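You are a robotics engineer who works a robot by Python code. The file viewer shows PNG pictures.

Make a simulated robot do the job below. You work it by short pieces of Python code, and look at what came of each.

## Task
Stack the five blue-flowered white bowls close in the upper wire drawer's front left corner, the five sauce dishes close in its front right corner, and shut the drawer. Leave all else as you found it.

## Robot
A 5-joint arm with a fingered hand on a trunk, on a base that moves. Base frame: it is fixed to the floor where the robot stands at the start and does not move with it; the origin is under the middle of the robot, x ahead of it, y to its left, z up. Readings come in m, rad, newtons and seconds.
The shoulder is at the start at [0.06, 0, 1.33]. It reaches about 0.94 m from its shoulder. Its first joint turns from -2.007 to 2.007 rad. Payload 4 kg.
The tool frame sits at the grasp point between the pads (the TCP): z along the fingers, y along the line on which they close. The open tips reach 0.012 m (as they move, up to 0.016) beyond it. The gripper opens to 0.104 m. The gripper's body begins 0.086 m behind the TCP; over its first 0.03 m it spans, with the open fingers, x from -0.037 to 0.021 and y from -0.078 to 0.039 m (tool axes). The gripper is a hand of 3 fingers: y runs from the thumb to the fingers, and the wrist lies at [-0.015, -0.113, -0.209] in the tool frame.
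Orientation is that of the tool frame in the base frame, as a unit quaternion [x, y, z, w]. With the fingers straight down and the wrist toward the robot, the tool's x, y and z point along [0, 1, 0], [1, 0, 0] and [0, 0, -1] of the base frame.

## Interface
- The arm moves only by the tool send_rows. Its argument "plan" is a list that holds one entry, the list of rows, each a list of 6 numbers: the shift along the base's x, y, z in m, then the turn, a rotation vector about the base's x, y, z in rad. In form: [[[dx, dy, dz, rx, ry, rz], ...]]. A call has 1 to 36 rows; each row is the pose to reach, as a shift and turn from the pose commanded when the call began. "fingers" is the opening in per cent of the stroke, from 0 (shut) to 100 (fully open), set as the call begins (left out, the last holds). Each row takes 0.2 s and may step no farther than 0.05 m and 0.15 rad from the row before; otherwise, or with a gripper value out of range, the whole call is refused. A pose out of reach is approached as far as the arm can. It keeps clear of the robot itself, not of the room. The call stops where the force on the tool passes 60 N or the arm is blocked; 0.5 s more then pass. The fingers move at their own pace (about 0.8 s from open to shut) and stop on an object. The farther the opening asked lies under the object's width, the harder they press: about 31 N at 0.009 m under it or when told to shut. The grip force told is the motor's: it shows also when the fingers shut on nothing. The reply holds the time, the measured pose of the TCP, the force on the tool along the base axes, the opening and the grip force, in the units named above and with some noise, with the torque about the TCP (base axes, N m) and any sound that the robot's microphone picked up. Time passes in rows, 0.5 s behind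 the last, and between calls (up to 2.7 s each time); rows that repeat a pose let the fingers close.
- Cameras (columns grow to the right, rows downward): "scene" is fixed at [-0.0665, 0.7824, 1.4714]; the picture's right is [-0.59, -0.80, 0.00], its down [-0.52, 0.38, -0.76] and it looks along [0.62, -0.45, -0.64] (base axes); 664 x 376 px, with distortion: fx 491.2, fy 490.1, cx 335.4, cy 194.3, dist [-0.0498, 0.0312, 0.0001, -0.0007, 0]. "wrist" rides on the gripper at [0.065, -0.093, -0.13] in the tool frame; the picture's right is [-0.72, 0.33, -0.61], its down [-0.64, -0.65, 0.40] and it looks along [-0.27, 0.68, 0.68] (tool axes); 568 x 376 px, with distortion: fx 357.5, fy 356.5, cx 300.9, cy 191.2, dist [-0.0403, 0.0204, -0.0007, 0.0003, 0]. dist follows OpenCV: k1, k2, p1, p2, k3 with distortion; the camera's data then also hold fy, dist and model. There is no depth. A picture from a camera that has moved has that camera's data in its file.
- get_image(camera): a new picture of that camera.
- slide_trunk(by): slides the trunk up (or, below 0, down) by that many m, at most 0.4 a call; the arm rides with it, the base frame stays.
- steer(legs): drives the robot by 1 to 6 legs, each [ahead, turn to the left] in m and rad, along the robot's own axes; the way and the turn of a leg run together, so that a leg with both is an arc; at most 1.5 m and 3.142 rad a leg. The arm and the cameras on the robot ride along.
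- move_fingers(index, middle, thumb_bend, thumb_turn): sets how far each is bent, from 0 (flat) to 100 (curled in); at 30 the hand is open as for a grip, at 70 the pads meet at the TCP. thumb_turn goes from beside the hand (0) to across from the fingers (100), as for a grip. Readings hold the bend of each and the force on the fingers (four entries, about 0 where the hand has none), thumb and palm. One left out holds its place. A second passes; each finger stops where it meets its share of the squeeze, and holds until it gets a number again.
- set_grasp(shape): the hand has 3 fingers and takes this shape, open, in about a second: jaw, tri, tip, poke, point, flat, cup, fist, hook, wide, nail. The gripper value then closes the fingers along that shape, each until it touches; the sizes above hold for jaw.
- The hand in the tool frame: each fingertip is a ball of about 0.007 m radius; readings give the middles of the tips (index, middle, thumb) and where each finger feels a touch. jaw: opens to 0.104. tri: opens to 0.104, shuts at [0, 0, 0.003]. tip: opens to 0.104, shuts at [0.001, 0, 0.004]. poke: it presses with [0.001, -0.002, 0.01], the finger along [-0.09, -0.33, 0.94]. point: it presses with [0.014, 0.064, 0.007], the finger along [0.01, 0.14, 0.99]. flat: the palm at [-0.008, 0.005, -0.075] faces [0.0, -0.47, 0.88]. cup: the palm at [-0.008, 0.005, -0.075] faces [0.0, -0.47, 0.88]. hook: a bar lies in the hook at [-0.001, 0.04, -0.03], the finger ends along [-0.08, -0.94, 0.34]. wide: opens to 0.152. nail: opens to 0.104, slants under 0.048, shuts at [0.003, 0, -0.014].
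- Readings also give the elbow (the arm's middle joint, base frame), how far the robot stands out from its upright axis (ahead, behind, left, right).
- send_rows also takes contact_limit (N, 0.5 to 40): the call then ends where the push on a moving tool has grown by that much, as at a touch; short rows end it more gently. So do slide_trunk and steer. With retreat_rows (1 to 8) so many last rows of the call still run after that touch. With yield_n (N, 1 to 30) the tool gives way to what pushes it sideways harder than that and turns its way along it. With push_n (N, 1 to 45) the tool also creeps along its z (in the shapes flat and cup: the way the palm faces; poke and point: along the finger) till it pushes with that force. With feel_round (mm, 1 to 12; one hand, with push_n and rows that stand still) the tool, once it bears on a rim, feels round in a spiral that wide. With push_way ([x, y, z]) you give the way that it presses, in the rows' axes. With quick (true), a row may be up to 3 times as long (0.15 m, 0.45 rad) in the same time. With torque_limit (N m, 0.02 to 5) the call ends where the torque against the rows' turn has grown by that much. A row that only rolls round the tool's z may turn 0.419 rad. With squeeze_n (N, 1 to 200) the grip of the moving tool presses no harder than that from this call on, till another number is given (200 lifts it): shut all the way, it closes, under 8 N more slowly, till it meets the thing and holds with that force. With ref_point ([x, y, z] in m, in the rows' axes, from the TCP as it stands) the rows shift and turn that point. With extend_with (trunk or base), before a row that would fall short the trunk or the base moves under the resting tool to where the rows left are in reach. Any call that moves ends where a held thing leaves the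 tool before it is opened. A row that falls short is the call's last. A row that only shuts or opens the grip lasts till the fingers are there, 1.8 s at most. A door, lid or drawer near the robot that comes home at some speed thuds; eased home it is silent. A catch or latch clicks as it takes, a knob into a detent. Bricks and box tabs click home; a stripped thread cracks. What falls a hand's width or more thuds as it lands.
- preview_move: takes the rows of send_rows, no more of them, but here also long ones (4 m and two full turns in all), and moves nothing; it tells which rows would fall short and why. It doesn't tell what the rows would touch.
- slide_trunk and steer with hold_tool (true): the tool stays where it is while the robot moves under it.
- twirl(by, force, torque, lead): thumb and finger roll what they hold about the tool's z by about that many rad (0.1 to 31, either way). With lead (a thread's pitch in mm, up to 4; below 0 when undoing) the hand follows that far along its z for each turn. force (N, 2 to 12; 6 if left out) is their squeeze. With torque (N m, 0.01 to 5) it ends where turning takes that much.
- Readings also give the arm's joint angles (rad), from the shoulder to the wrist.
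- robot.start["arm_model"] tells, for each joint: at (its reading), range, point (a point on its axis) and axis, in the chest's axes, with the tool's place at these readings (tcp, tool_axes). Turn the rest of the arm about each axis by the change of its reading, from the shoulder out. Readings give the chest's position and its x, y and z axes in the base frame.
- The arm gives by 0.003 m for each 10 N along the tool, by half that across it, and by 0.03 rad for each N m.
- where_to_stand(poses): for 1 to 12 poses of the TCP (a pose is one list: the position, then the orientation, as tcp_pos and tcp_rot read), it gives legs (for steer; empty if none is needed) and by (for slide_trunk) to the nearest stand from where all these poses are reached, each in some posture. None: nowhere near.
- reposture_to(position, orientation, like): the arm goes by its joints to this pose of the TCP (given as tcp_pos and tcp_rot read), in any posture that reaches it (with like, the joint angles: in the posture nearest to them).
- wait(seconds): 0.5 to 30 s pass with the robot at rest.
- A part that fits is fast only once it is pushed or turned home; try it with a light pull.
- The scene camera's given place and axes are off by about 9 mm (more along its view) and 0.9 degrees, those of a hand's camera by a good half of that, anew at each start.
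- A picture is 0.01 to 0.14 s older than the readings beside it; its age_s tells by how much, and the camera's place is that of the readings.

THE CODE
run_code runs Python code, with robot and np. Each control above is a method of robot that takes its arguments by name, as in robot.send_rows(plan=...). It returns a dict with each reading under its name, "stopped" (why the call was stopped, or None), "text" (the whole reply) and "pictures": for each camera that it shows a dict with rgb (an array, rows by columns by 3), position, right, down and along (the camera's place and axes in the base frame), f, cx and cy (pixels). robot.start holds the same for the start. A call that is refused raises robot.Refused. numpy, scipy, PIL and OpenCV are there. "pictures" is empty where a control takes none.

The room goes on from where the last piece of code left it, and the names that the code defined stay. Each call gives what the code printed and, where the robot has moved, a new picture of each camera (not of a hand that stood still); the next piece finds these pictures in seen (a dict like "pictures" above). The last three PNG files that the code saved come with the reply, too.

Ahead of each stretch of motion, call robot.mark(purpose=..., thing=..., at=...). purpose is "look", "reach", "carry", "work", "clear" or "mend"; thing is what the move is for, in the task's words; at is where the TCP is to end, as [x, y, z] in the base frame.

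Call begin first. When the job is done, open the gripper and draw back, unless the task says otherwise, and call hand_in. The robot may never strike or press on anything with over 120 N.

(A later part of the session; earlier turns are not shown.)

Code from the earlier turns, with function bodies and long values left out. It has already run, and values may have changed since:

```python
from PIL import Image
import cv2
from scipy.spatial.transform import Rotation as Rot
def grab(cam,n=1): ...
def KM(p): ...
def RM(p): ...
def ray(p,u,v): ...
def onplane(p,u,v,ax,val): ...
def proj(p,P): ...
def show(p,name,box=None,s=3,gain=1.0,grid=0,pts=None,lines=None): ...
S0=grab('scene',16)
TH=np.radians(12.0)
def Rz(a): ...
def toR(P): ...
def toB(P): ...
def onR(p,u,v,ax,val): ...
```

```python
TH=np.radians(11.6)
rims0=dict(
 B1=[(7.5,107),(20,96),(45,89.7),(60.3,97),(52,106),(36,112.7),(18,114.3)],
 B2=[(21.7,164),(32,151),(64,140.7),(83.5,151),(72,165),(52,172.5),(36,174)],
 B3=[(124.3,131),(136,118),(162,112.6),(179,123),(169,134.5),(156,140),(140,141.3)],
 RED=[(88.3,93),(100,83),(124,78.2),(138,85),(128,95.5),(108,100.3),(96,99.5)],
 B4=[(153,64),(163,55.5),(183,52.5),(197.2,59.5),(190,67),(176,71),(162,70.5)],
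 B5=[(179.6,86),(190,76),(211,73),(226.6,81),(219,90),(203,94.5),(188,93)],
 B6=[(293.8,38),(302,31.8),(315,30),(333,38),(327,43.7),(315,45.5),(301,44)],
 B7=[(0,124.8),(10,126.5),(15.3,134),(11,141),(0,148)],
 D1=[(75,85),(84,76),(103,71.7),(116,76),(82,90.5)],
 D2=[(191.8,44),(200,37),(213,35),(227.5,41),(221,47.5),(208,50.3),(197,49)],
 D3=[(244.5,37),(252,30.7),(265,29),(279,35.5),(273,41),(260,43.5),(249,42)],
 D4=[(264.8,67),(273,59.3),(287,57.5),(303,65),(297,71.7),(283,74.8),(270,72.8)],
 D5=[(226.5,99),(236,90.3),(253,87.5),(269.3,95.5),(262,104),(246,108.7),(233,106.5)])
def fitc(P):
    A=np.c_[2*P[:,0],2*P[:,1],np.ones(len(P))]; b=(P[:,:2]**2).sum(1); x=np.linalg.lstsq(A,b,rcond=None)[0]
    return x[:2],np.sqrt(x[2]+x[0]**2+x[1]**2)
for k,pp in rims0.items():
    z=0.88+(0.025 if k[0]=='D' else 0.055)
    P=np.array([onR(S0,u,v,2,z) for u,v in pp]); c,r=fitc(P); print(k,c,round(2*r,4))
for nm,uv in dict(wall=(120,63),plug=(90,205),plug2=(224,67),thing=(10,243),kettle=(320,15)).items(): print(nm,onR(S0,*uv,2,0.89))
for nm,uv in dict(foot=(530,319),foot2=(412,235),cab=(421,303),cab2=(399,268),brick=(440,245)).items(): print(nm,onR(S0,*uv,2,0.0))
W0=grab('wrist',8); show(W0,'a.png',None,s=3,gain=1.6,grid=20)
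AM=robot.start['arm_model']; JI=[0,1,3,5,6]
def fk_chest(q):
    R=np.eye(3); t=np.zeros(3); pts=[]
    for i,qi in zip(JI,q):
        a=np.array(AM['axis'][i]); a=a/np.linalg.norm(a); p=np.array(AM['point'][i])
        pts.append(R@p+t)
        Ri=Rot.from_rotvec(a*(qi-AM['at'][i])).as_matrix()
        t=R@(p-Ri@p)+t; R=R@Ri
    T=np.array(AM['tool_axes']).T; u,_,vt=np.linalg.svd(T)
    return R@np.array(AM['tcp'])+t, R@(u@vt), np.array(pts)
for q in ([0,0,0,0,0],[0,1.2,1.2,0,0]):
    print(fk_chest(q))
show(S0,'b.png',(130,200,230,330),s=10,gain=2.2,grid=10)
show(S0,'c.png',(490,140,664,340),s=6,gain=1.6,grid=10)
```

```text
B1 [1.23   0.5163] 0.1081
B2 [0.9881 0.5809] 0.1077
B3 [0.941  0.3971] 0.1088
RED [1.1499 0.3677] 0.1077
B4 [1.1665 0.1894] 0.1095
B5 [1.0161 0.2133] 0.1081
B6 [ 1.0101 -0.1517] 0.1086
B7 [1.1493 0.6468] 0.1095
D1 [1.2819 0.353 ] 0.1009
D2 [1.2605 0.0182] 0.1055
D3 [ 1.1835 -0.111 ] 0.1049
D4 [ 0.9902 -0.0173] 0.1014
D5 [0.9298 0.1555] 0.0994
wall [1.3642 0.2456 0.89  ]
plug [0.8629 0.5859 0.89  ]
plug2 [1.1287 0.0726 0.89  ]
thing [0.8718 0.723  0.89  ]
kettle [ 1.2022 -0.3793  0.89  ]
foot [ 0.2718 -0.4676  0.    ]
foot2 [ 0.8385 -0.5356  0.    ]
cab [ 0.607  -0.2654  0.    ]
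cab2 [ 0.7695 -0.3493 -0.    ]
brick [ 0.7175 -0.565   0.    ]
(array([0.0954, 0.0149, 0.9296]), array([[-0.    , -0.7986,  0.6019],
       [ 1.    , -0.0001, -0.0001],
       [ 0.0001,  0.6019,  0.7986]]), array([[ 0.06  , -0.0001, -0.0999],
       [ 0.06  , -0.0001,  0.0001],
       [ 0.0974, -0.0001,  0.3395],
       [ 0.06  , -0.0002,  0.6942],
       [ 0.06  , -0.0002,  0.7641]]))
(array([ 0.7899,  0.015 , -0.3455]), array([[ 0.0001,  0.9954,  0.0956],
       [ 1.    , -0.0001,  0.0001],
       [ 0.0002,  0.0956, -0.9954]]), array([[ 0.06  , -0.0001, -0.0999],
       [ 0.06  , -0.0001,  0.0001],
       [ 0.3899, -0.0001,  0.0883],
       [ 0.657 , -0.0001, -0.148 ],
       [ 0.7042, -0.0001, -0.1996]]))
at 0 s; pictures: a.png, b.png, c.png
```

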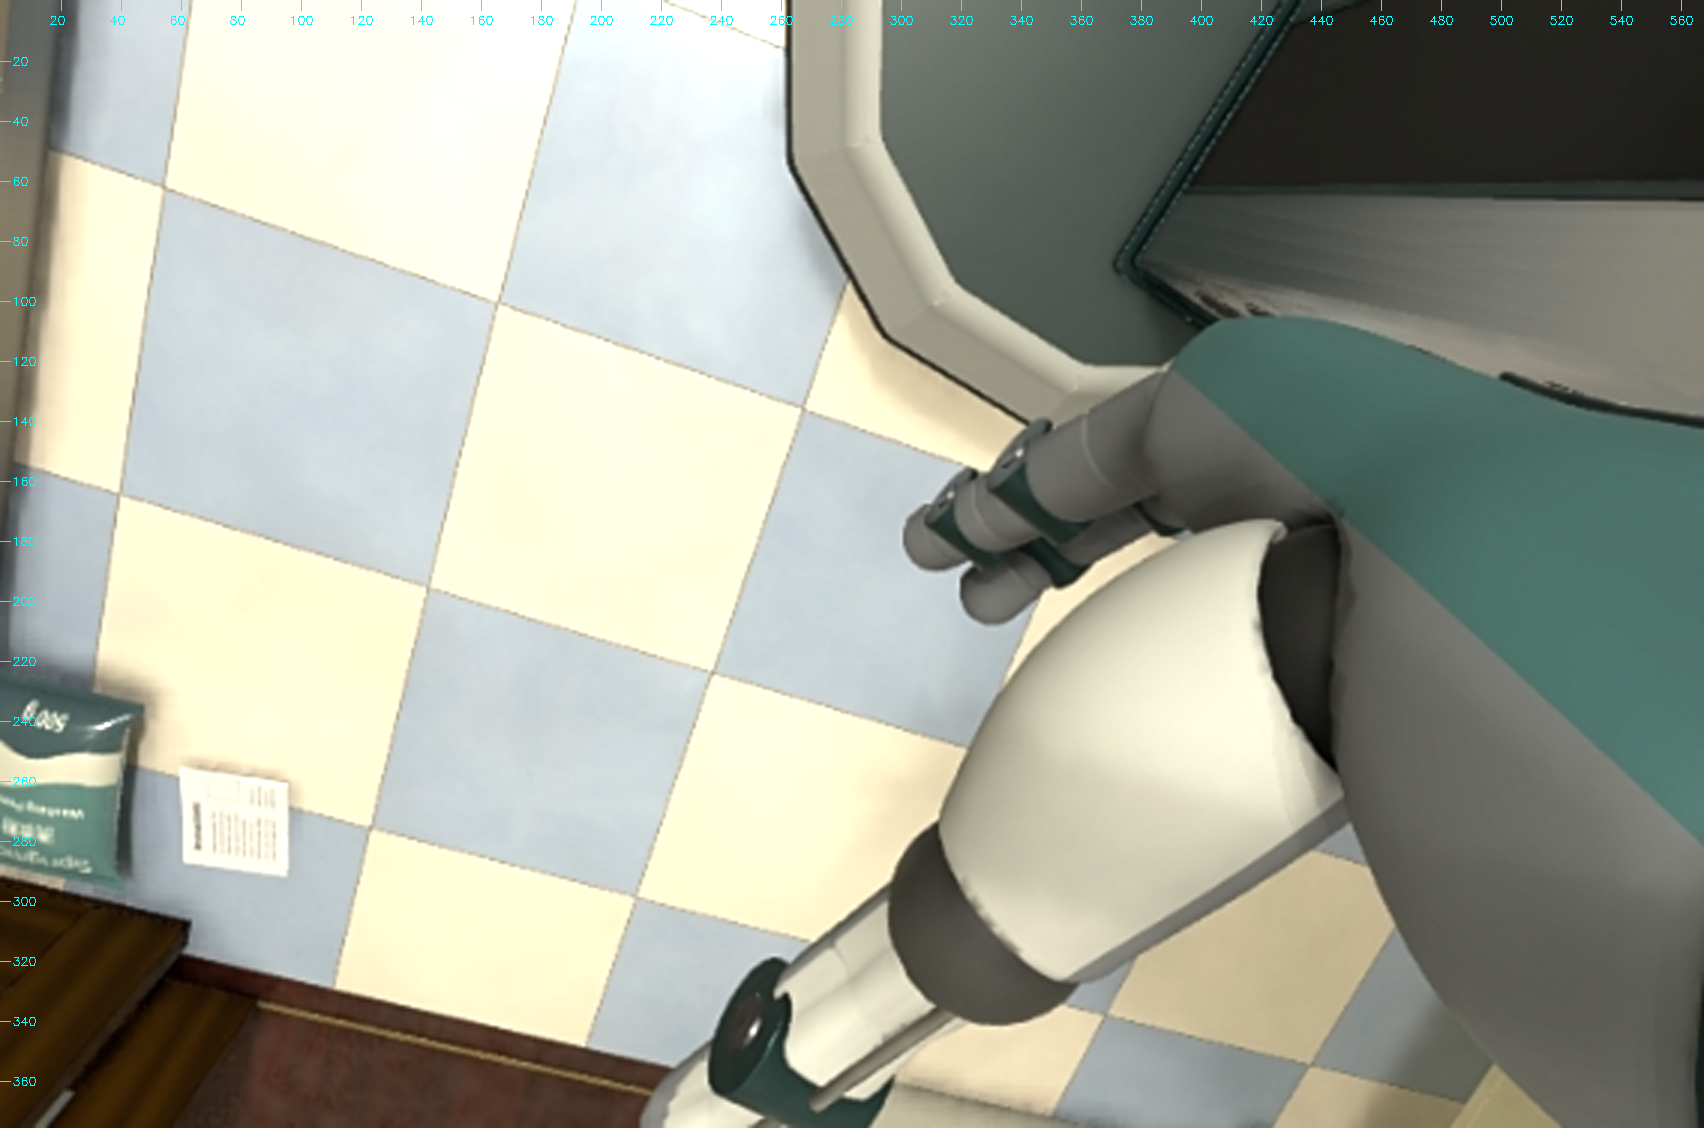

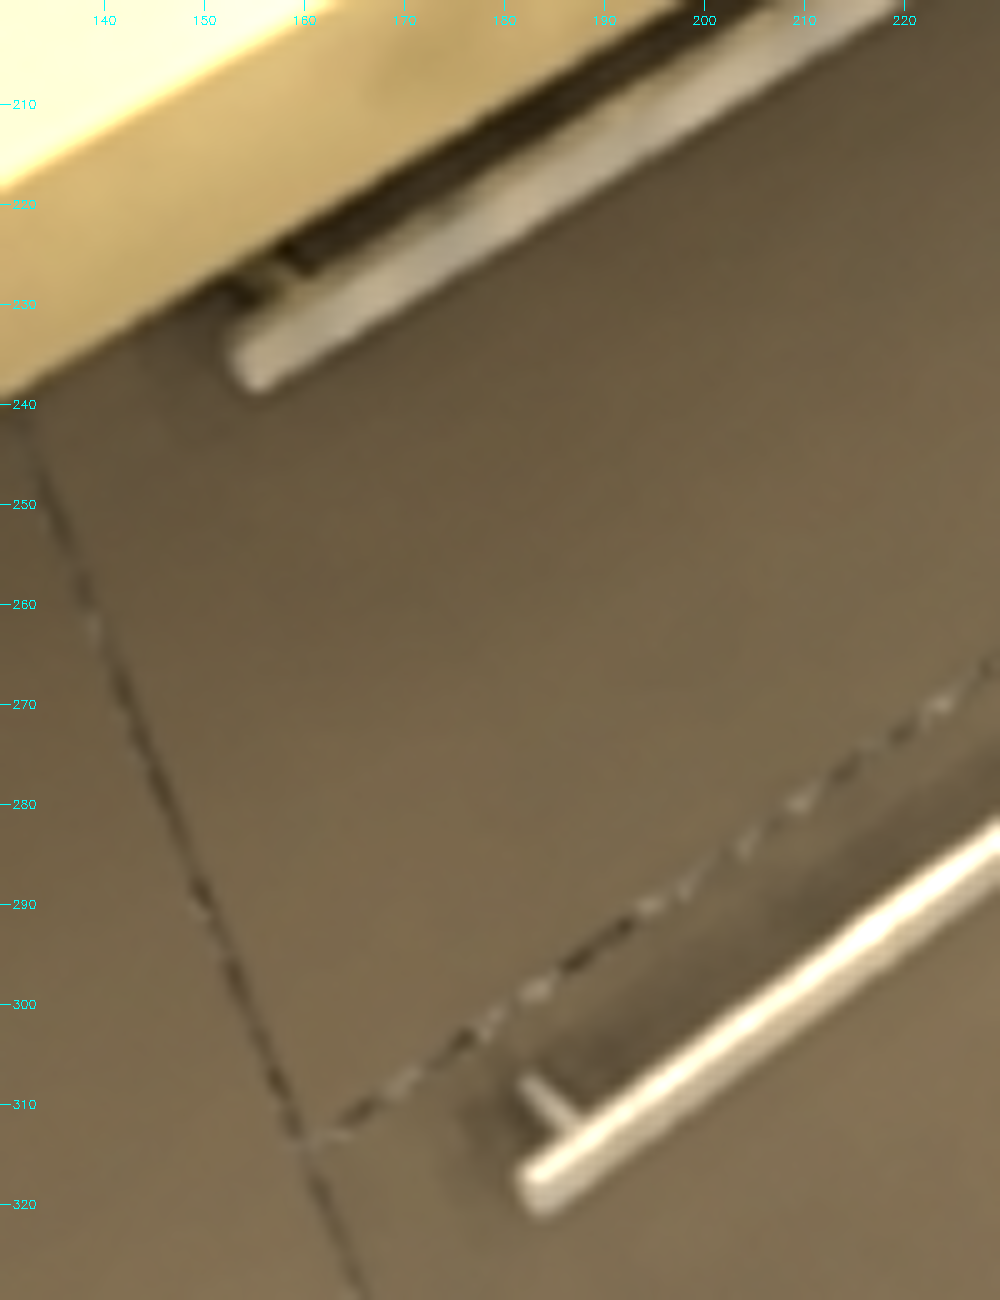

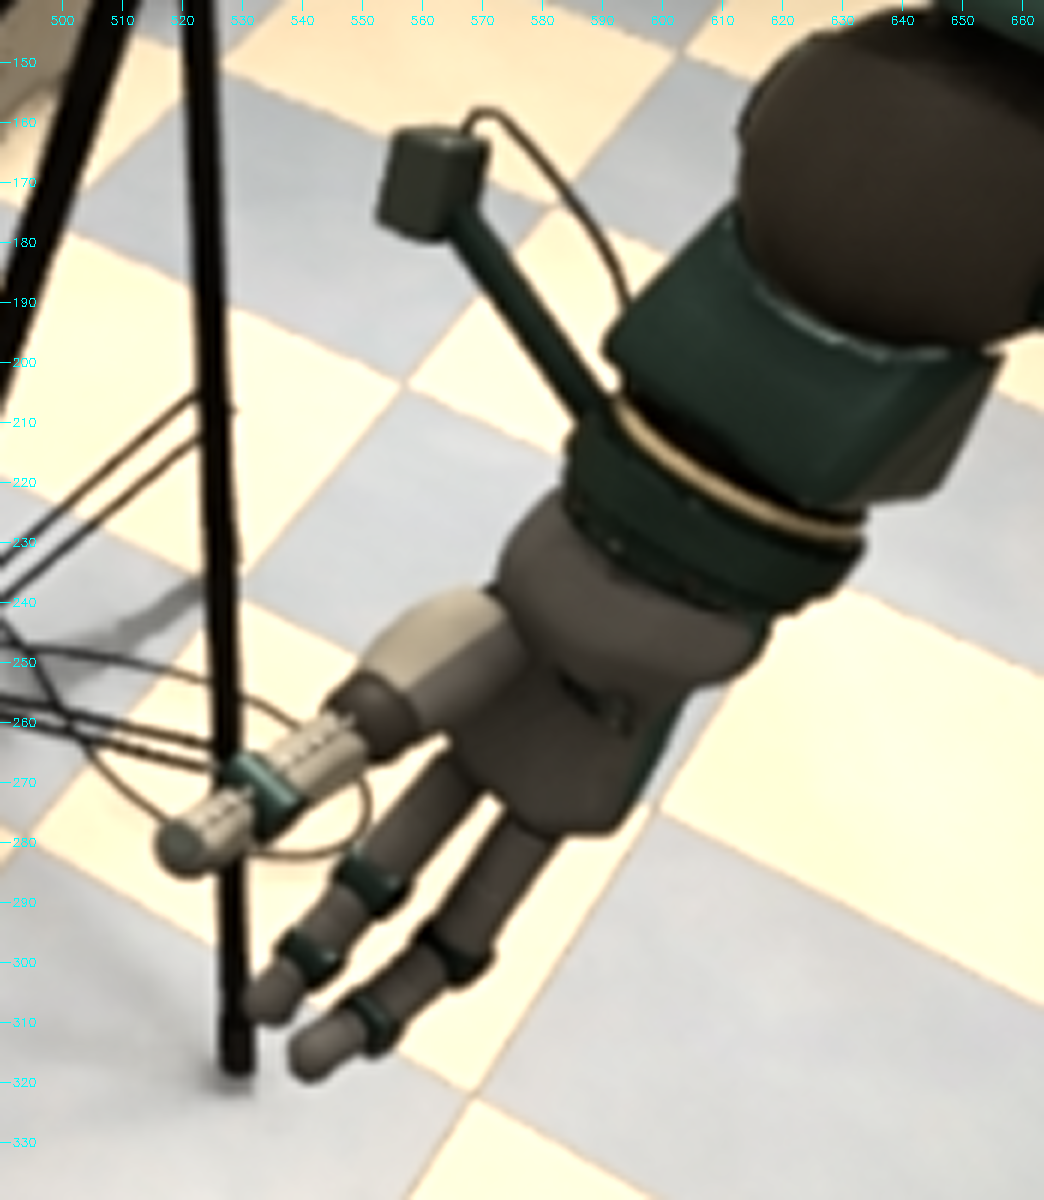

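```python
UF=0.81
pb=onR(S0,182,307.5,0,UF); print('post base',pb,'seam',onR(S0,160,314,0,UF))
print('bar end',onR(S0,183.2,318.5,2,pb[2]),'post/bar',onR(S0,189,314.5,2,pb[2]))
ub=onR(S0,183.2,318.5,2,pb[2])[0]
print('upper bar',onR(S0,154.5,236,0,ub),onR(S0,384,99,0,ub), 'dia',np.linalg.norm(onR(S0,152.5,234,0,ub)-onR(S0,156,239,0,ub)))
for U in (0.78,0.79,0.8): print('counter',onR(S0,130,240,0,U),onR(S0,130,218.7,0,U))
for z in (0.2,0.25,0.3,0.35):
    print(z,[onplane(W0,*uv,2,z)[:2] for uv in [(377,88),(432,0),(393,63),(283,47),(310,100),(357,128),(263,55),(295,112)]])
print([onplane(S0,*uv,2,0.25) for uv in [(550,348),(500,353),(600,365)]])
for z in (0.1,0.2,0.3): print('pole',onR(S0,472,252,2,z))
for z in (0.5,0.6,0.7): print('pole',onR(S0,516,122,2,z))
print(onR(W0,80,273,2,0),onR(W0,40,260,2,0),onR(W0,62,310,2,0),onR(W0,17,50,2,0),onR(W0,5,150,2,0))
```

```text
post base [0.81   0.5048 0.5558] seam [0.81   0.5557 0.5827]
bar end [0.7826 0.5206 0.5558] post/bar [0.782  0.5054 0.5558]
upper bar [0.7826 0.5221 0.8175] [ 0.7826 -0.1844  0.8153] dia 0.016100181816374688
counter [0.78   0.5676 0.8428] [0.78   0.5546 0.8862]
counter [0.79   0.5646 0.8337] [0.79   0.5513 0.8777]
counter [0.8    0.5615 0.8245] [0.8    0.548  0.8692]
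0.2 [array([-0.0595,  0.1389]), array([-0.0552, -0.0758]), array([-0.059 ,  0.0748]), array([0.17  , 0.1768]), array([0.0589, 0.2426]), array([-0.0721,  0.2397]), array([0.1989, 0.2139]), array([0.0744, 0.2837])]
0.25 [array([-0.0455,  0.1433]), array([-0.0415, -0.0586]), array([-0.045 ,  0.0829]), array([0.1703, 0.1789]), array([0.0659, 0.2407]), array([-0.0574,  0.238 ]), array([0.1975, 0.2138]), array([0.0804, 0.2794])]
0.3 [array([-0.0315,  0.1476]), array([-0.0277, -0.0415]), array([-0.031 ,  0.0911]), array([0.1706, 0.181 ]), array([0.0728, 0.2389]), array([-0.0426,  0.2363]), array([0.1961, 0.2136]), array([0.0864, 0.2751])]
0.35 [array([-0.0175,  0.1519]), array([-0.014 , -0.0243]), array([-0.0171,  0.0992]), array([0.1709, 0.183 ]), array([0.0797, 0.237 ]), array([-0.0279,  0.2347]), array([0.1947, 0.2135]), array([0.0924, 0.2708])]
[array([ 0.1915, -0.1655,  0.25  ]), array([ 0.2671, -0.0386,  0.25  ]), array([ 0.0751, -0.231 ,  0.25  ])]
pole [ 0.5632 -0.5238  0.1   ]
pole [ 0.5288 -0.4287  0.2   ]
pole [ 0.4945 -0.3337  0.3   ]
pole [ 0.6406 -0.8442  0.5   ]
pole [ 0.5841 -0.677   0.6   ]
pole [ 0.5277 -0.5098  0.7   ]
[0.6009 1.006  0.    ] [0.7263 0.9948 0.    ] [0.6373 1.1725 0.    ] [0.8506 0.3726 0.    ] [0.8568 0.6575 0.    ]
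at 0 s; pictures: none, as the robot has not moved
```

```python
LAST=dict(robot.start)
def upd(r):
    global LAST
    if 'tcp_pos' in r: LAST=r
    return r
def chest():
    A=np.array(LAST['chest axes']).T; u,_,vt=np.linalg.svd(A); return np.array(LAST['chest position']),u@vt
def curq(): return np.array(LAST['joint angles'])[JI]
def fk(q,ch=None):
    c,A=ch or chest(); p,R,pts=fk_chest(q); return c+A@p,A@R,c+pts@A.T
L1=np.hypot(0.0374,0.3394);L2=np.hypot(0.0374,0.3547);A1=np.arctan2(0.0374,0.3394);A2=np.arctan2(-0.0374,0.3547)
def ik(P,phi,psi,ch=None):
    """P base frame; phi: roll axis tilt from straight down, outward +; psi: roll. returns q, ok"""
    c,A=ch or chest(); p=A.T@(np.array(P)-c)-np.array([0.06,0,0])
    t,R,pts=fk_chest([0,0,0,np.pi-phi,psi]); off=t-pts[3]
    d=np.hypot(p[0],p[1]); yaw=np.arctan2(p[1],p[0])-np.arcsin(off[1]/d)
    rho=np.sqrt(d*d-off[1]**2)-off[0]; h=p[2]-off[2]; D=np.hypot(rho,h)
    ce=(D*D-L1*L1-L2*L2)/(2*L1*L2); ok=abs(ce)<=1; e=np.arccos(np.clip(ce,-1,1))
    a=np.arctan2(rho,h)-np.arctan2(L2*np.sin(e),L1+L2*np.cos(e))
    q2=a-A1; q4=e+A1-A2; q=np.array([-yaw,q2,q4,np.pi-phi-q2-q4,psi])
    rng=np.array(AM['range'])[JI]; ok=ok and bool(np.all((q>=rng[:,0])&(q<=rng[:,1])))
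    return q,ok
CAMP=np.array([0.065,-0.093,-0.13])
Rt0=Rot.from_quat(robot.start['tcp_rot']).as_matrix(); CAMR=Rt0.T@RM(W0); CAMP=Rt0.T@(W0['position']-np.array(robot.start['tcp_pos'])); print(CAMP,CAMR)
def vcam(p,R):
    c=dict(W0); M=R@CAMR; c['position']=p+R@CAMP; c['right'],c['down'],c['along']=M.T; return c
OBJ={}
for k,pp in rims0.items():
    z=0.88+(0.025 if k[0]=='D' else 0.055)
    c,r=fitc(np.array([onR(S0,u,v,2,z) for u,v in pp])); OBJ[k]=np.r_[c,z]
c0,A0=chest(); ch=(c0-[0,0,0.11],A0)
def simview(P,phi,psi,ch,name):
    q,ok=ik(toB(P),np.radians(phi),psi,ch); p,R,pts=fk(q,ch); c=vcam(p,R)
    print(q,ok,toR(p),'cam',toR(c['position']),toR(c['along']))
    a=W0['rgb'].copy()
    for k,o in list(OBJ.items())+[('hL',[0.78,0.52,0.817]),('hM',[0.78,0.17,0.817]),('hR',[0.78,-0.18,0.817])]:
        u,v=proj(c,toB(o))[0]; cv2.putText(a,k,(int(u),int(v)),0,.45,(255,0,0),2)
    return a
ims=[simview([0.58,0.12,1.05],65,3.0,ch,''),simview([0.58,0.12,1.05],65,-3.0,ch,''),simview([0.55,0.25,1.05],70,3.0,ch,''),simview([0.55,0.25,1.05],70,-3.0,ch,'')]
Image.fromarray(np.vstack([np.hstack(ims[:2]),np.hstack(ims[2:])])).save('a.png')
for u in (0.78,0.6,0.48): print(ik(toB([u,0.05,0.817]),np.radians(81),3.0,ch))
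```

```text
[ 0.0641 -0.0933 -0.1316] [[-0.7171 -0.6432 -0.2685]
 [ 0.3289 -0.6519  0.6833]
 [-0.6145  0.4017  0.679 ]]
[-0.468   0.6566  2.3853 -1.0347  3.    ] True [0.5799 0.1199 1.0502] cam [0.4576 0.0201 1.1224] [ 0.6984  0.4452 -0.5603]
[-0.4865  0.6443  2.3844 -1.0216 -3.    ] True [0.5799 0.1199 1.0502] cam [0.4517 0.017  1.106 ] [ 0.71    0.5042 -0.4916]
[-0.709   0.7349  2.3198 -1.1349  3.    ] True [0.5499 0.2499 1.0502] cam [0.4499 0.121  1.1095] [ 0.612   0.6213 -0.4893]
[-0.7269  0.7223  2.3208 -1.1233 -3.    ] True [0.5499 0.2499 1.0502] cam [0.4462 0.1173 1.0925] [ 0.6039  0.6786 -0.4181]
(array([-0.3014,  1.6989,  1.0996, -1.0706,  3.    ]), True)
(array([-0.334 ,  1.5979,  1.7359, -1.6059,  3.    ]), True)
(array([-0.3709,  1.6852,  1.9792, -1.9366,  3.    ]), True)
at 0 s; pictures: a.png
```

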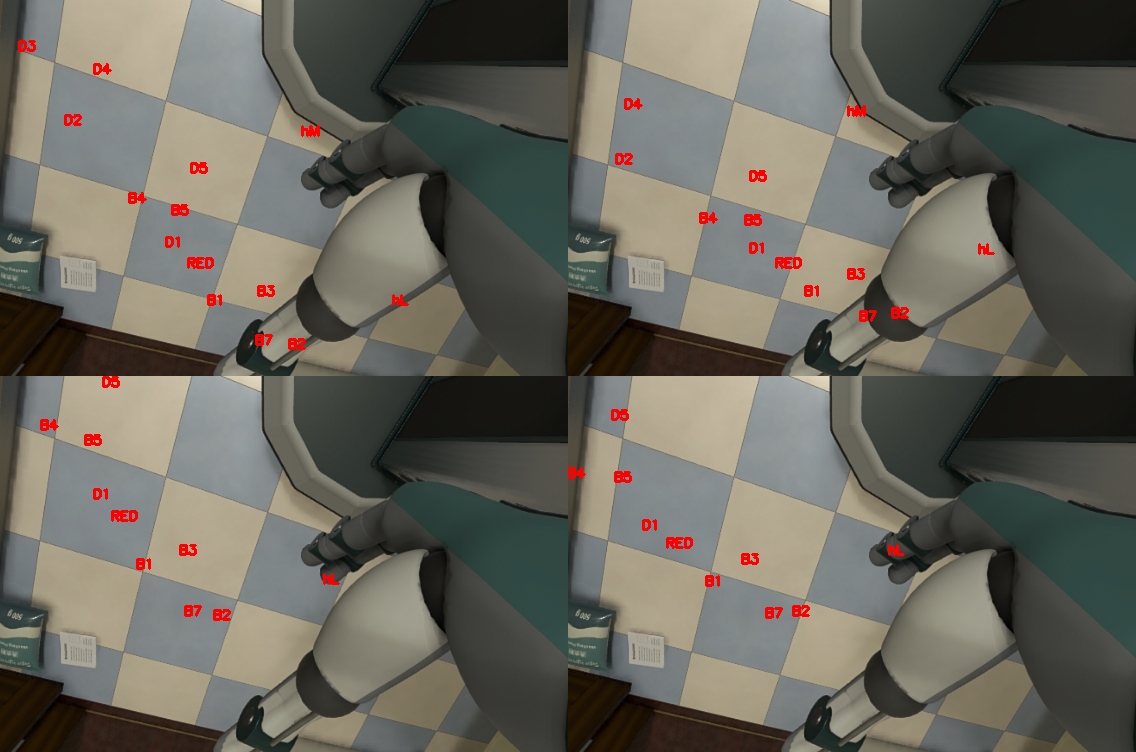

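```python
robot.mark(purpose='reach',thing="upper wire drawer's handle",at=[float(x) for x in toB([0.78,0.05,0.817])])
r=upd(robot.slide_trunk(by=-0.11)); print(r['text'])
q,ok=ik(toB([0.57,0.2,1.03]),np.radians(70),2.97); p,R,_=fk(q); print(q,ok)
def q7(q):
    a=[0.0]*7
    for i,x in zip(JI,q): a[i]=float(x)
    return a
r=upd(robot.reposture_to(position=p.tolist(),orientation=Rot.from_matrix(R).as_quat().tolist(),like=q7(q))); print(r['text'])
W1=grab('wrist',8); S1=grab('scene',4); L1r=LAST
show(W1,'a.png',None,s=3,gain=1.2,grid=20)
```

```text
clock: 1.9
tcp_pos: [0.1224, 0.2855, 0.7809]
tcp_rot: [0.872, -0.102, 0.042, -0.477]
force: [-0.2, -0.3, 0.1]
torque: [0.01, 0.01, -0.02]
width: 0.1037
grip_force: 0.0
shape: jaw
bend: [30.0, 30.0, 30.0, 97.0]
finger forces: [0.1, 0.0, 0.1, 0.0, 0.1, 0.0]
fingertips: [[0.0058, 0.0576, 0.0036], [-0.0109, 0.0588, 0.0041], [0.0002, -0.0588, 0.002]]
joint angles: [1.724, 2.498, 0.0, 2.499, 0.0, -1.501, 0.068]
elbow: [0.0344, -0.1713, 0.9265]
trunk travel left (down, up): [-0.733, 0.257]
robot x, y, heading: [-0.004, 0.0027, -0.0]
stands out: [0.286, 0.286, 0.328, 0.326]
chest position: [-0.0004, -0.0004, 1.2196]
chest axes: [[1.0, 0.0, 0.0], [0.0, 1.0, 0.0], [0.0, 0.0, 1.0]]
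[-0.612   0.8025  2.3038 -1.1865  2.97  ] True
Traceback (most recent call last):
  File "code8", line 9, in <module>
    r=upd(robot.reposture_to(position=p.tolist(),orientation=Rot.from_matrix(R).as_quat().tolist(),like=q7(q))); print(r['text'])
          ~~~~~~~~~~~~~~~~~~^^^^^^^^^^^^^^^^^^^^^^^^^^^^^^^^^^^^^^^^^^^^^^^^^^^^^^^^^^^^^^^^^^^^^^^^^^^^^^^^^^
Refused: it found no way there; nothing moved
at 2 s; pictures: scene, wrist
```

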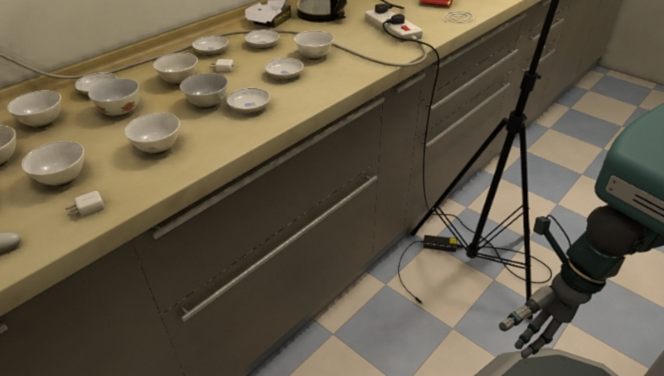

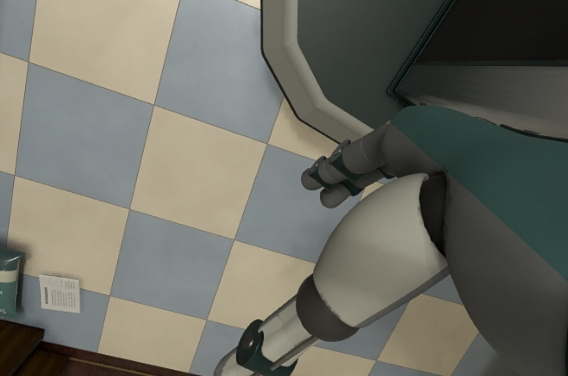

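```python
def curpose(): return np.array(LAST['tcp_pos']),Rot.from_quat(LAST['tcp_rot']).as_matrix()
def resample(poses,dp=0.045,dr=0.135):
    P=np.array([p for p,R in poses]); Rs=Rot.from_matrix(np.array([R for p,R in poses]))
    d=np.maximum(np.linalg.norm(np.diff(P,axis=0),axis=1)/dp,(Rs[1:]*Rs[:-1].inv()).magnitude()/dr)
    s=np.r_[0,np.cumsum(d)]; n=max(1,int(np.ceil(s[-1])))
    idx=[min(len(s)-1,int(np.argmin(abs(s-s[-1]*k/n)))) for k in range(1,n+1)]; idx[-1]=len(s)-1
    return [poses[i] for i in idx]
def rows_of(poses,base=None):
    p0,R0=base or curpose()
    return [[float(x) for x in np.r_[p-p0,Rot.from_matrix(R@R0.T).as_rotvec()]] for p,R in poses]
def sm(t,a,b):
    x=np.clip((t-a)/(b-a),0,1); return x*x*(3-2*x)
q0=curq(); q1,ok=ik(toB([0.57,0.2,1.03]),np.radians(70),2.97)
Q=[]
for t in np.linspace(0,1,600):
    q=q0.copy()
    q[0]=q0[0]-0.35*sm(t,0.0,0.35)+(q1[0]-q0[0]+0.35)*sm(t,0.25,1)
    q[1]=q0[1]+(q1[1]-q0[1])*(0.6*sm(t,0,0.45)+0.4*sm(t,0.25,1))
    q[2]=q0[2]+(q1[2]-q0[2])*sm(t,0,0.5)
    th0=q0[1:4].sum(); th1=q1[1:4].sum()
    th=th0+(3.1-th0)*sm(t,0,0.4)+(th1-3.1)*sm(t,0.45,1)
    q[3]=th-q[1]-q[2]; q[4]=q0[4]+(q1[4]-q0[4])*sm(t,0.25,1); Q.append(q)
poses=[fk(q)[:2] for q in Q]
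for q in Q[::50]:
    p,R,pts=fk(q); print(q,'tcp',p,'wr',pts[3],'cam',p+R@CAMP)
ps=resample(poses); print(len(ps))
print(robot.preview_move(plan=[rows_of(ps[:36])])['text'])
```

```text
[ 1.724  2.498  2.499 -1.501  0.068] tcp [0.1213 0.2844 0.7806] wr [0.0866 0.1745 0.9895] cam [0.1744 0.211  0.9287]
[ 1.6738  2.406   2.4845 -1.439   0.068 ] tcp [0.1037 0.2564 0.7553] wr [0.0756 0.1543 0.969 ] cam [0.1611 0.1923 0.9061]
[ 1.5611  2.1819  2.4482 -1.2835  0.068 ] tcp [0.0754 0.175  0.7045] wr [0.0587 0.0933 0.928 ] cam [0.1395 0.1339 0.8605]
[ 1.4429  1.9035  2.4012 -1.08    0.068 ] tcp [0.0698 0.0572 0.6668] wr [0.0593 0.0017 0.8986] cam [0.1358 0.0431 0.8268]
[ 1.3072  1.6254  2.3541 -0.8506  0.1688] tcp [ 0.0977 -0.0616  0.663 ] wr [ 0.0852 -0.0954  0.8988] cam [ 0.1615 -0.0582  0.8244]
[ 1.1215  1.4098  2.318  -0.6278  0.437 ] tcp [ 0.155  -0.1323  0.6848] wr [ 0.136  -0.159   0.9211] cam [ 0.2162 -0.1301  0.8472]
[ 0.8562  1.3039  2.3038 -0.5361  0.8247] tcp [ 0.2277 -0.139   0.7038] wr [ 0.198  -0.1601  0.9396] cam [ 0.2835 -0.1421  0.8682]
[ 0.542   1.1966  2.3038 -0.5771  1.2837] tcp [ 0.3324 -0.1202  0.7349] wr [ 0.2652 -0.1243  0.9638] cam [ 0.3621 -0.1221  0.9059]
[ 0.2118  1.0838  2.3038 -0.6962  1.7662] tcp [ 0.4468 -0.0513  0.7899] wr [ 0.3209 -0.0567  0.9924] cam [ 0.4293 -0.065   0.962 ]
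[-0.1015  0.9768  2.3038 -0.8549  2.2241] tcp [0.5251 0.0658 0.8666] wr [0.3482 0.0289 1.0223] cam [0.4603 0.0163 1.0198]
[-0.3651  0.8868  2.3038 -1.0151  2.6093] tcp [0.5454 0.1904 0.9467] wr [0.346  0.109  1.0492] cam [0.4573 0.095  1.0618]
[-0.5462  0.825   2.3038 -1.1384  2.874 ] tcp [0.5298 0.2792 1.0073] wr [0.3301 0.164  1.0685] cam [0.4411 0.1514 1.0844]
29
every row is in reach
fingertips at the last pose, as now bent (base frame): [[0.542, 0.31, 0.977], [0.533, 0.324, 0.974], [0.5, 0.307, 1.086]]
at 2 s; pictures: scene, wrist
```

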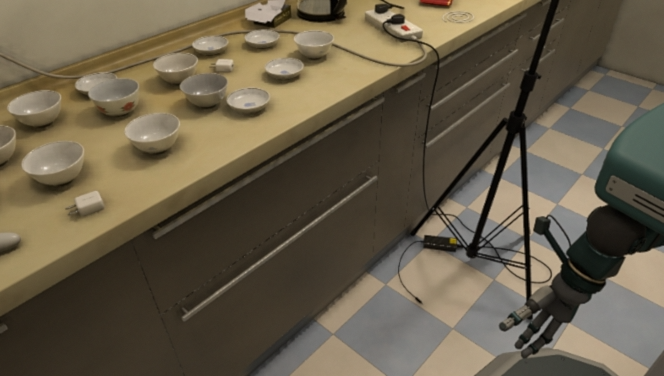

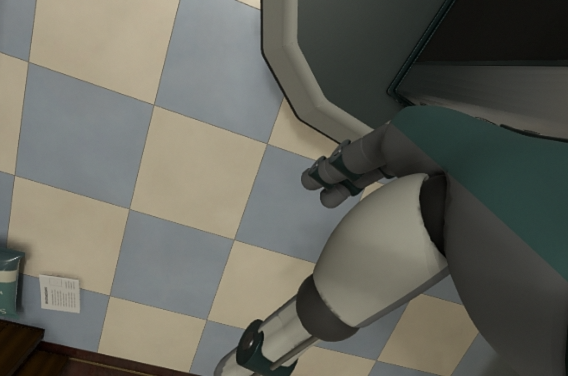

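```python
Q=[]
for t in np.linspace(0,1,600):
    q=q0.copy()
    q[0]=q0[0]-0.3*sm(t,0.0,0.35)+(q1[0]-q0[0]+0.3)*sm(t,0.27,1)
    q[1]=q0[1]+(q1[1]-q0[1])*(0.6*sm(t,0,0.45)+0.4*sm(t,0.25,1))
    q[2]=q0[2]+(q1[2]-q0[2])*sm(t,0,0.5)
    th=th0+(th1-th0)*sm(t,0.15,1)
    q[3]=th-q[1]-q[2]; q[4]=q0[4]+(q1[4]-q0[4])*sm(t,0.25,1); Q.append(q)
ps=resample([fk(q)[:2] for q in Q]); print(len(ps), np.array([p for p,R in ps])[::3])
t=robot.preview_move(plan=[rows_of(ps)])['text']; print(t)
if t.startswith('every row'):
    r=upd(robot.send_rows(plan=[rows_of(ps)])); print(r['text'])
    W1=grab('wrist',8); S1=grab('scene',4); L1r=LAST
    show(W1,'a.png',None,s=3,gain=1.2,grid=20)
```

```text
31 [[ 0.1013  0.2569  0.7525]
 [ 0.0693  0.1448  0.6939]
 [ 0.0762  0.0178  0.6722]
 [ 0.1195 -0.1063  0.6799]
 [ 0.2213 -0.1797  0.7029]
 [ 0.3445 -0.1778  0.7455]
 [ 0.4494 -0.122   0.7989]
 [ 0.5218 -0.0318  0.8568]
 [ 0.5579  0.0813  0.9175]
 [ 0.5554  0.1982  0.9755]
 [ 0.5181  0.3104  1.0302]]
every row is in reach
fingertips at the last pose, as now bent (base frame): [[0.542, 0.31, 0.977], [0.533, 0.324, 0.974], [0.5, 0.307, 1.086]]
clock: 8.7
tcp_pos: [0.5164, 0.3094, 1.0292]
tcp_rot: [-0.563, 0.2, -0.392, 0.7]
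force: [0.4, -0.2, -0.3]
torque: [-0.01, -0.01, 0.0]
width: 0.1039
grip_force: 0.1
shape: jaw
bend: [30.0, 30.0, 30.0, 97.0]
finger forces: [0.0, 0.1, 0.0, 0.0, 0.0, 0.0]
fingertips: [[0.0058, 0.0576, 0.0036], [-0.0109, 0.0588, 0.0041], [0.0002, -0.0588, 0.002]]
joint angles: [-0.613, 0.805, 0.0, 2.311, 0.0, -1.199, 2.969]
elbow: [0.2814, 0.156, 1.4284]
joints allow a turn about the tool's z of: [0.0, 0.0]
trunk travel left (down, up): [-0.733, 0.257]
robot x, y, heading: [-0.004, 0.0027, -0.0]
stands out: [0.551, 0.286, 0.336, 0.326]
chest position: [-0.0002, -0.0004, 1.2196]
chest axes: [[1.0, 0.0, -0.0001], [0.0, 1.0, 0.0], [0.0001, 0.0, 1.0]]
at 9 s; pictures: scene, wrist, a.png
```

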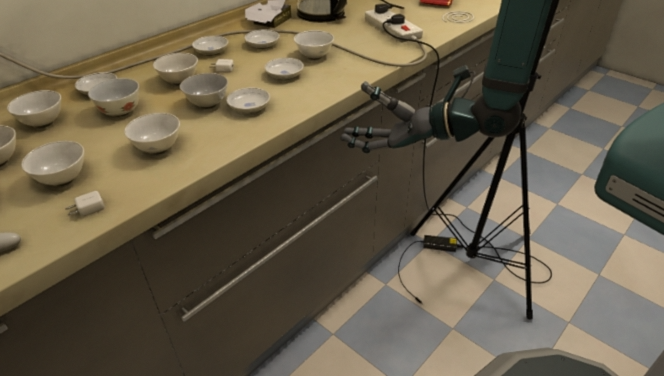

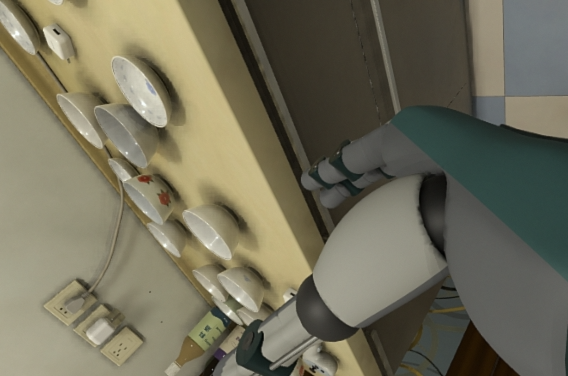

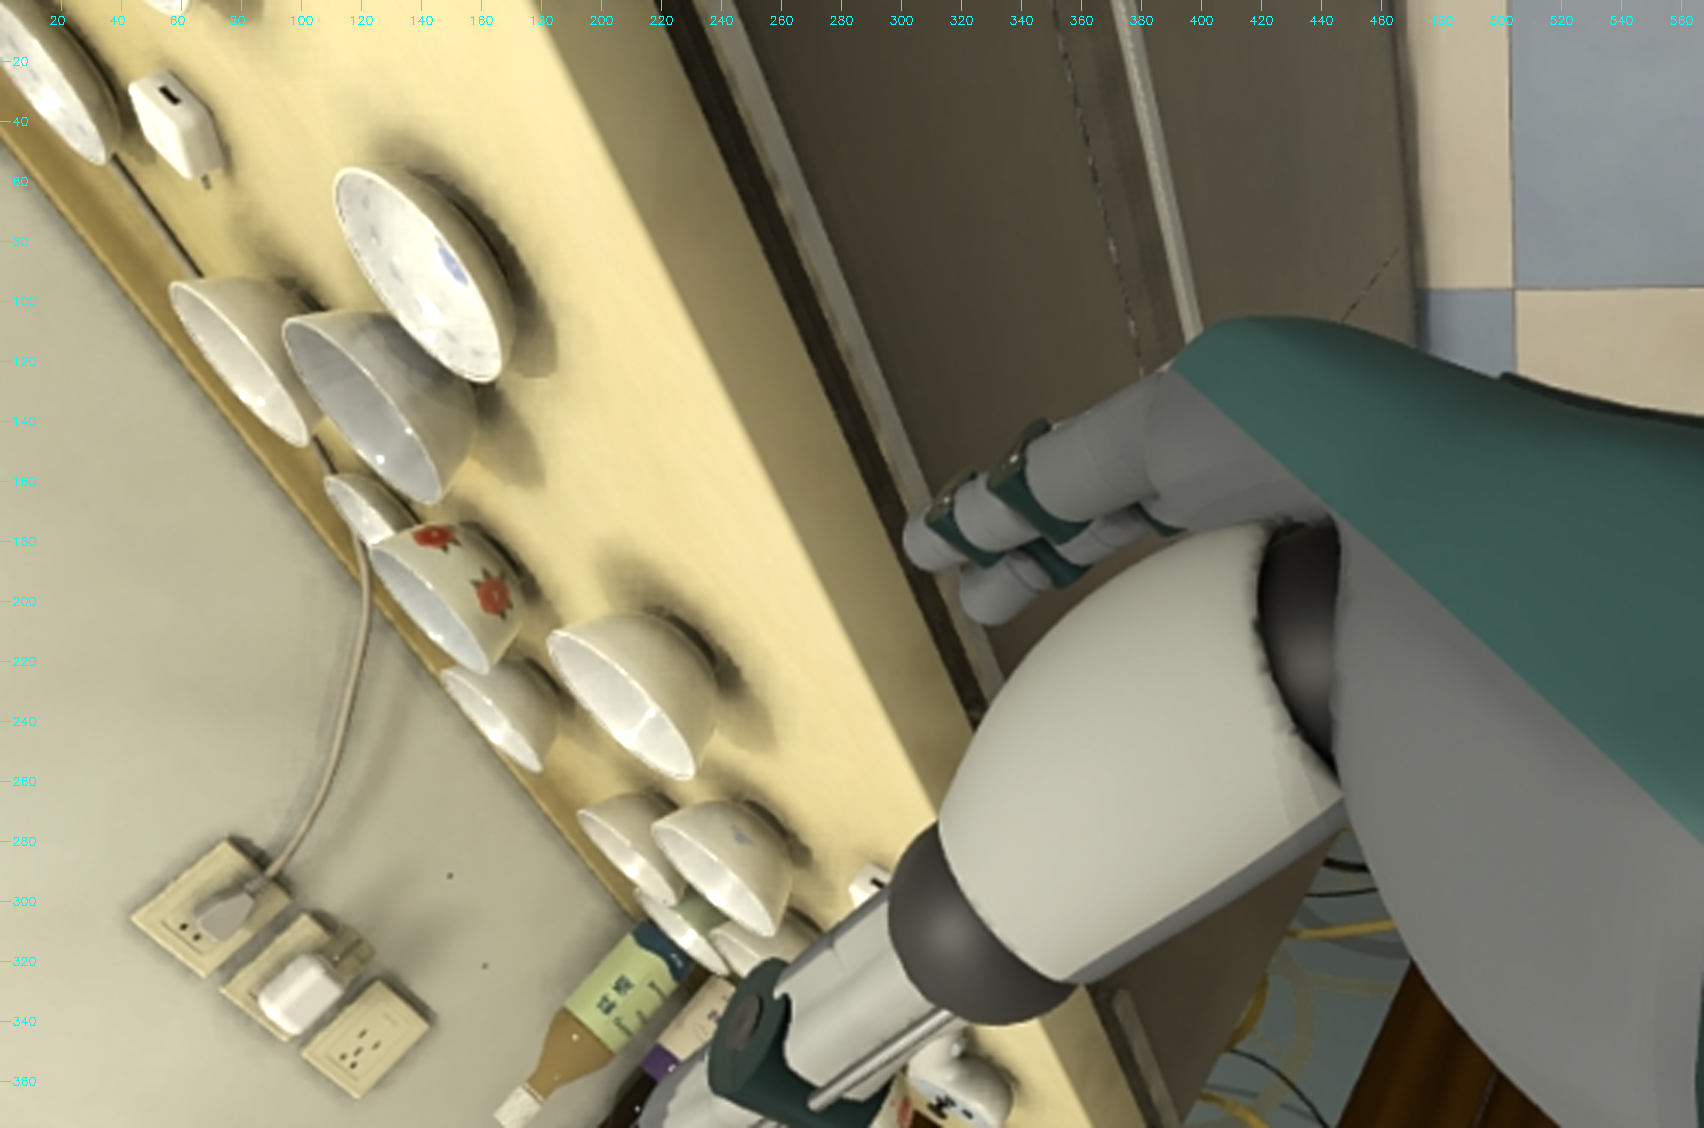

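```python
def lookat(p,target,fov=40,size=(1400,900),gain=1.0,up=(0,0,1)):
    o=np.array(p['position']); z=np.array(target)-o; z/=np.linalg.norm(z)
    x=np.cross(z,up); x/=np.linalg.norm(x); y=np.cross(z,x); f=size[0]/2/np.tan(np.radians(fov/2))
    uu,vv=np.meshgrid(np.arange(size[0])-size[0]/2,np.arange(size[1])-size[1]/2)
    D=uu[...,None]/f*x+vv[...,None]/f*y+z
    m=proj(p,o+D.reshape(-1,3)).reshape(size[1],size[0],2).astype(np.float32)
    a=cv2.remap(p.get('f32',p['rgb'].astype(np.float32)),m[...,0],m[...,1],cv2.INTER_CUBIC)
    return np.clip(a*gain,0,255).astype(np.uint8)
W1=grab('wrist',20)
Image.fromarray(lookat(W1,toB([1.1,0.62,0.92]),36,(1600,800),1.15)).save('a.png')
Image.fromarray(lookat(W1,toB([1.1,0.2,0.9]),45,(1600,800),1.15)).save('b.png')
show(S1,'c.png',(320,50,540,170),s=8,gain=1.5,grid=10)
```

```text
at 9 s; pictures: a.png, b.png, c.png
```

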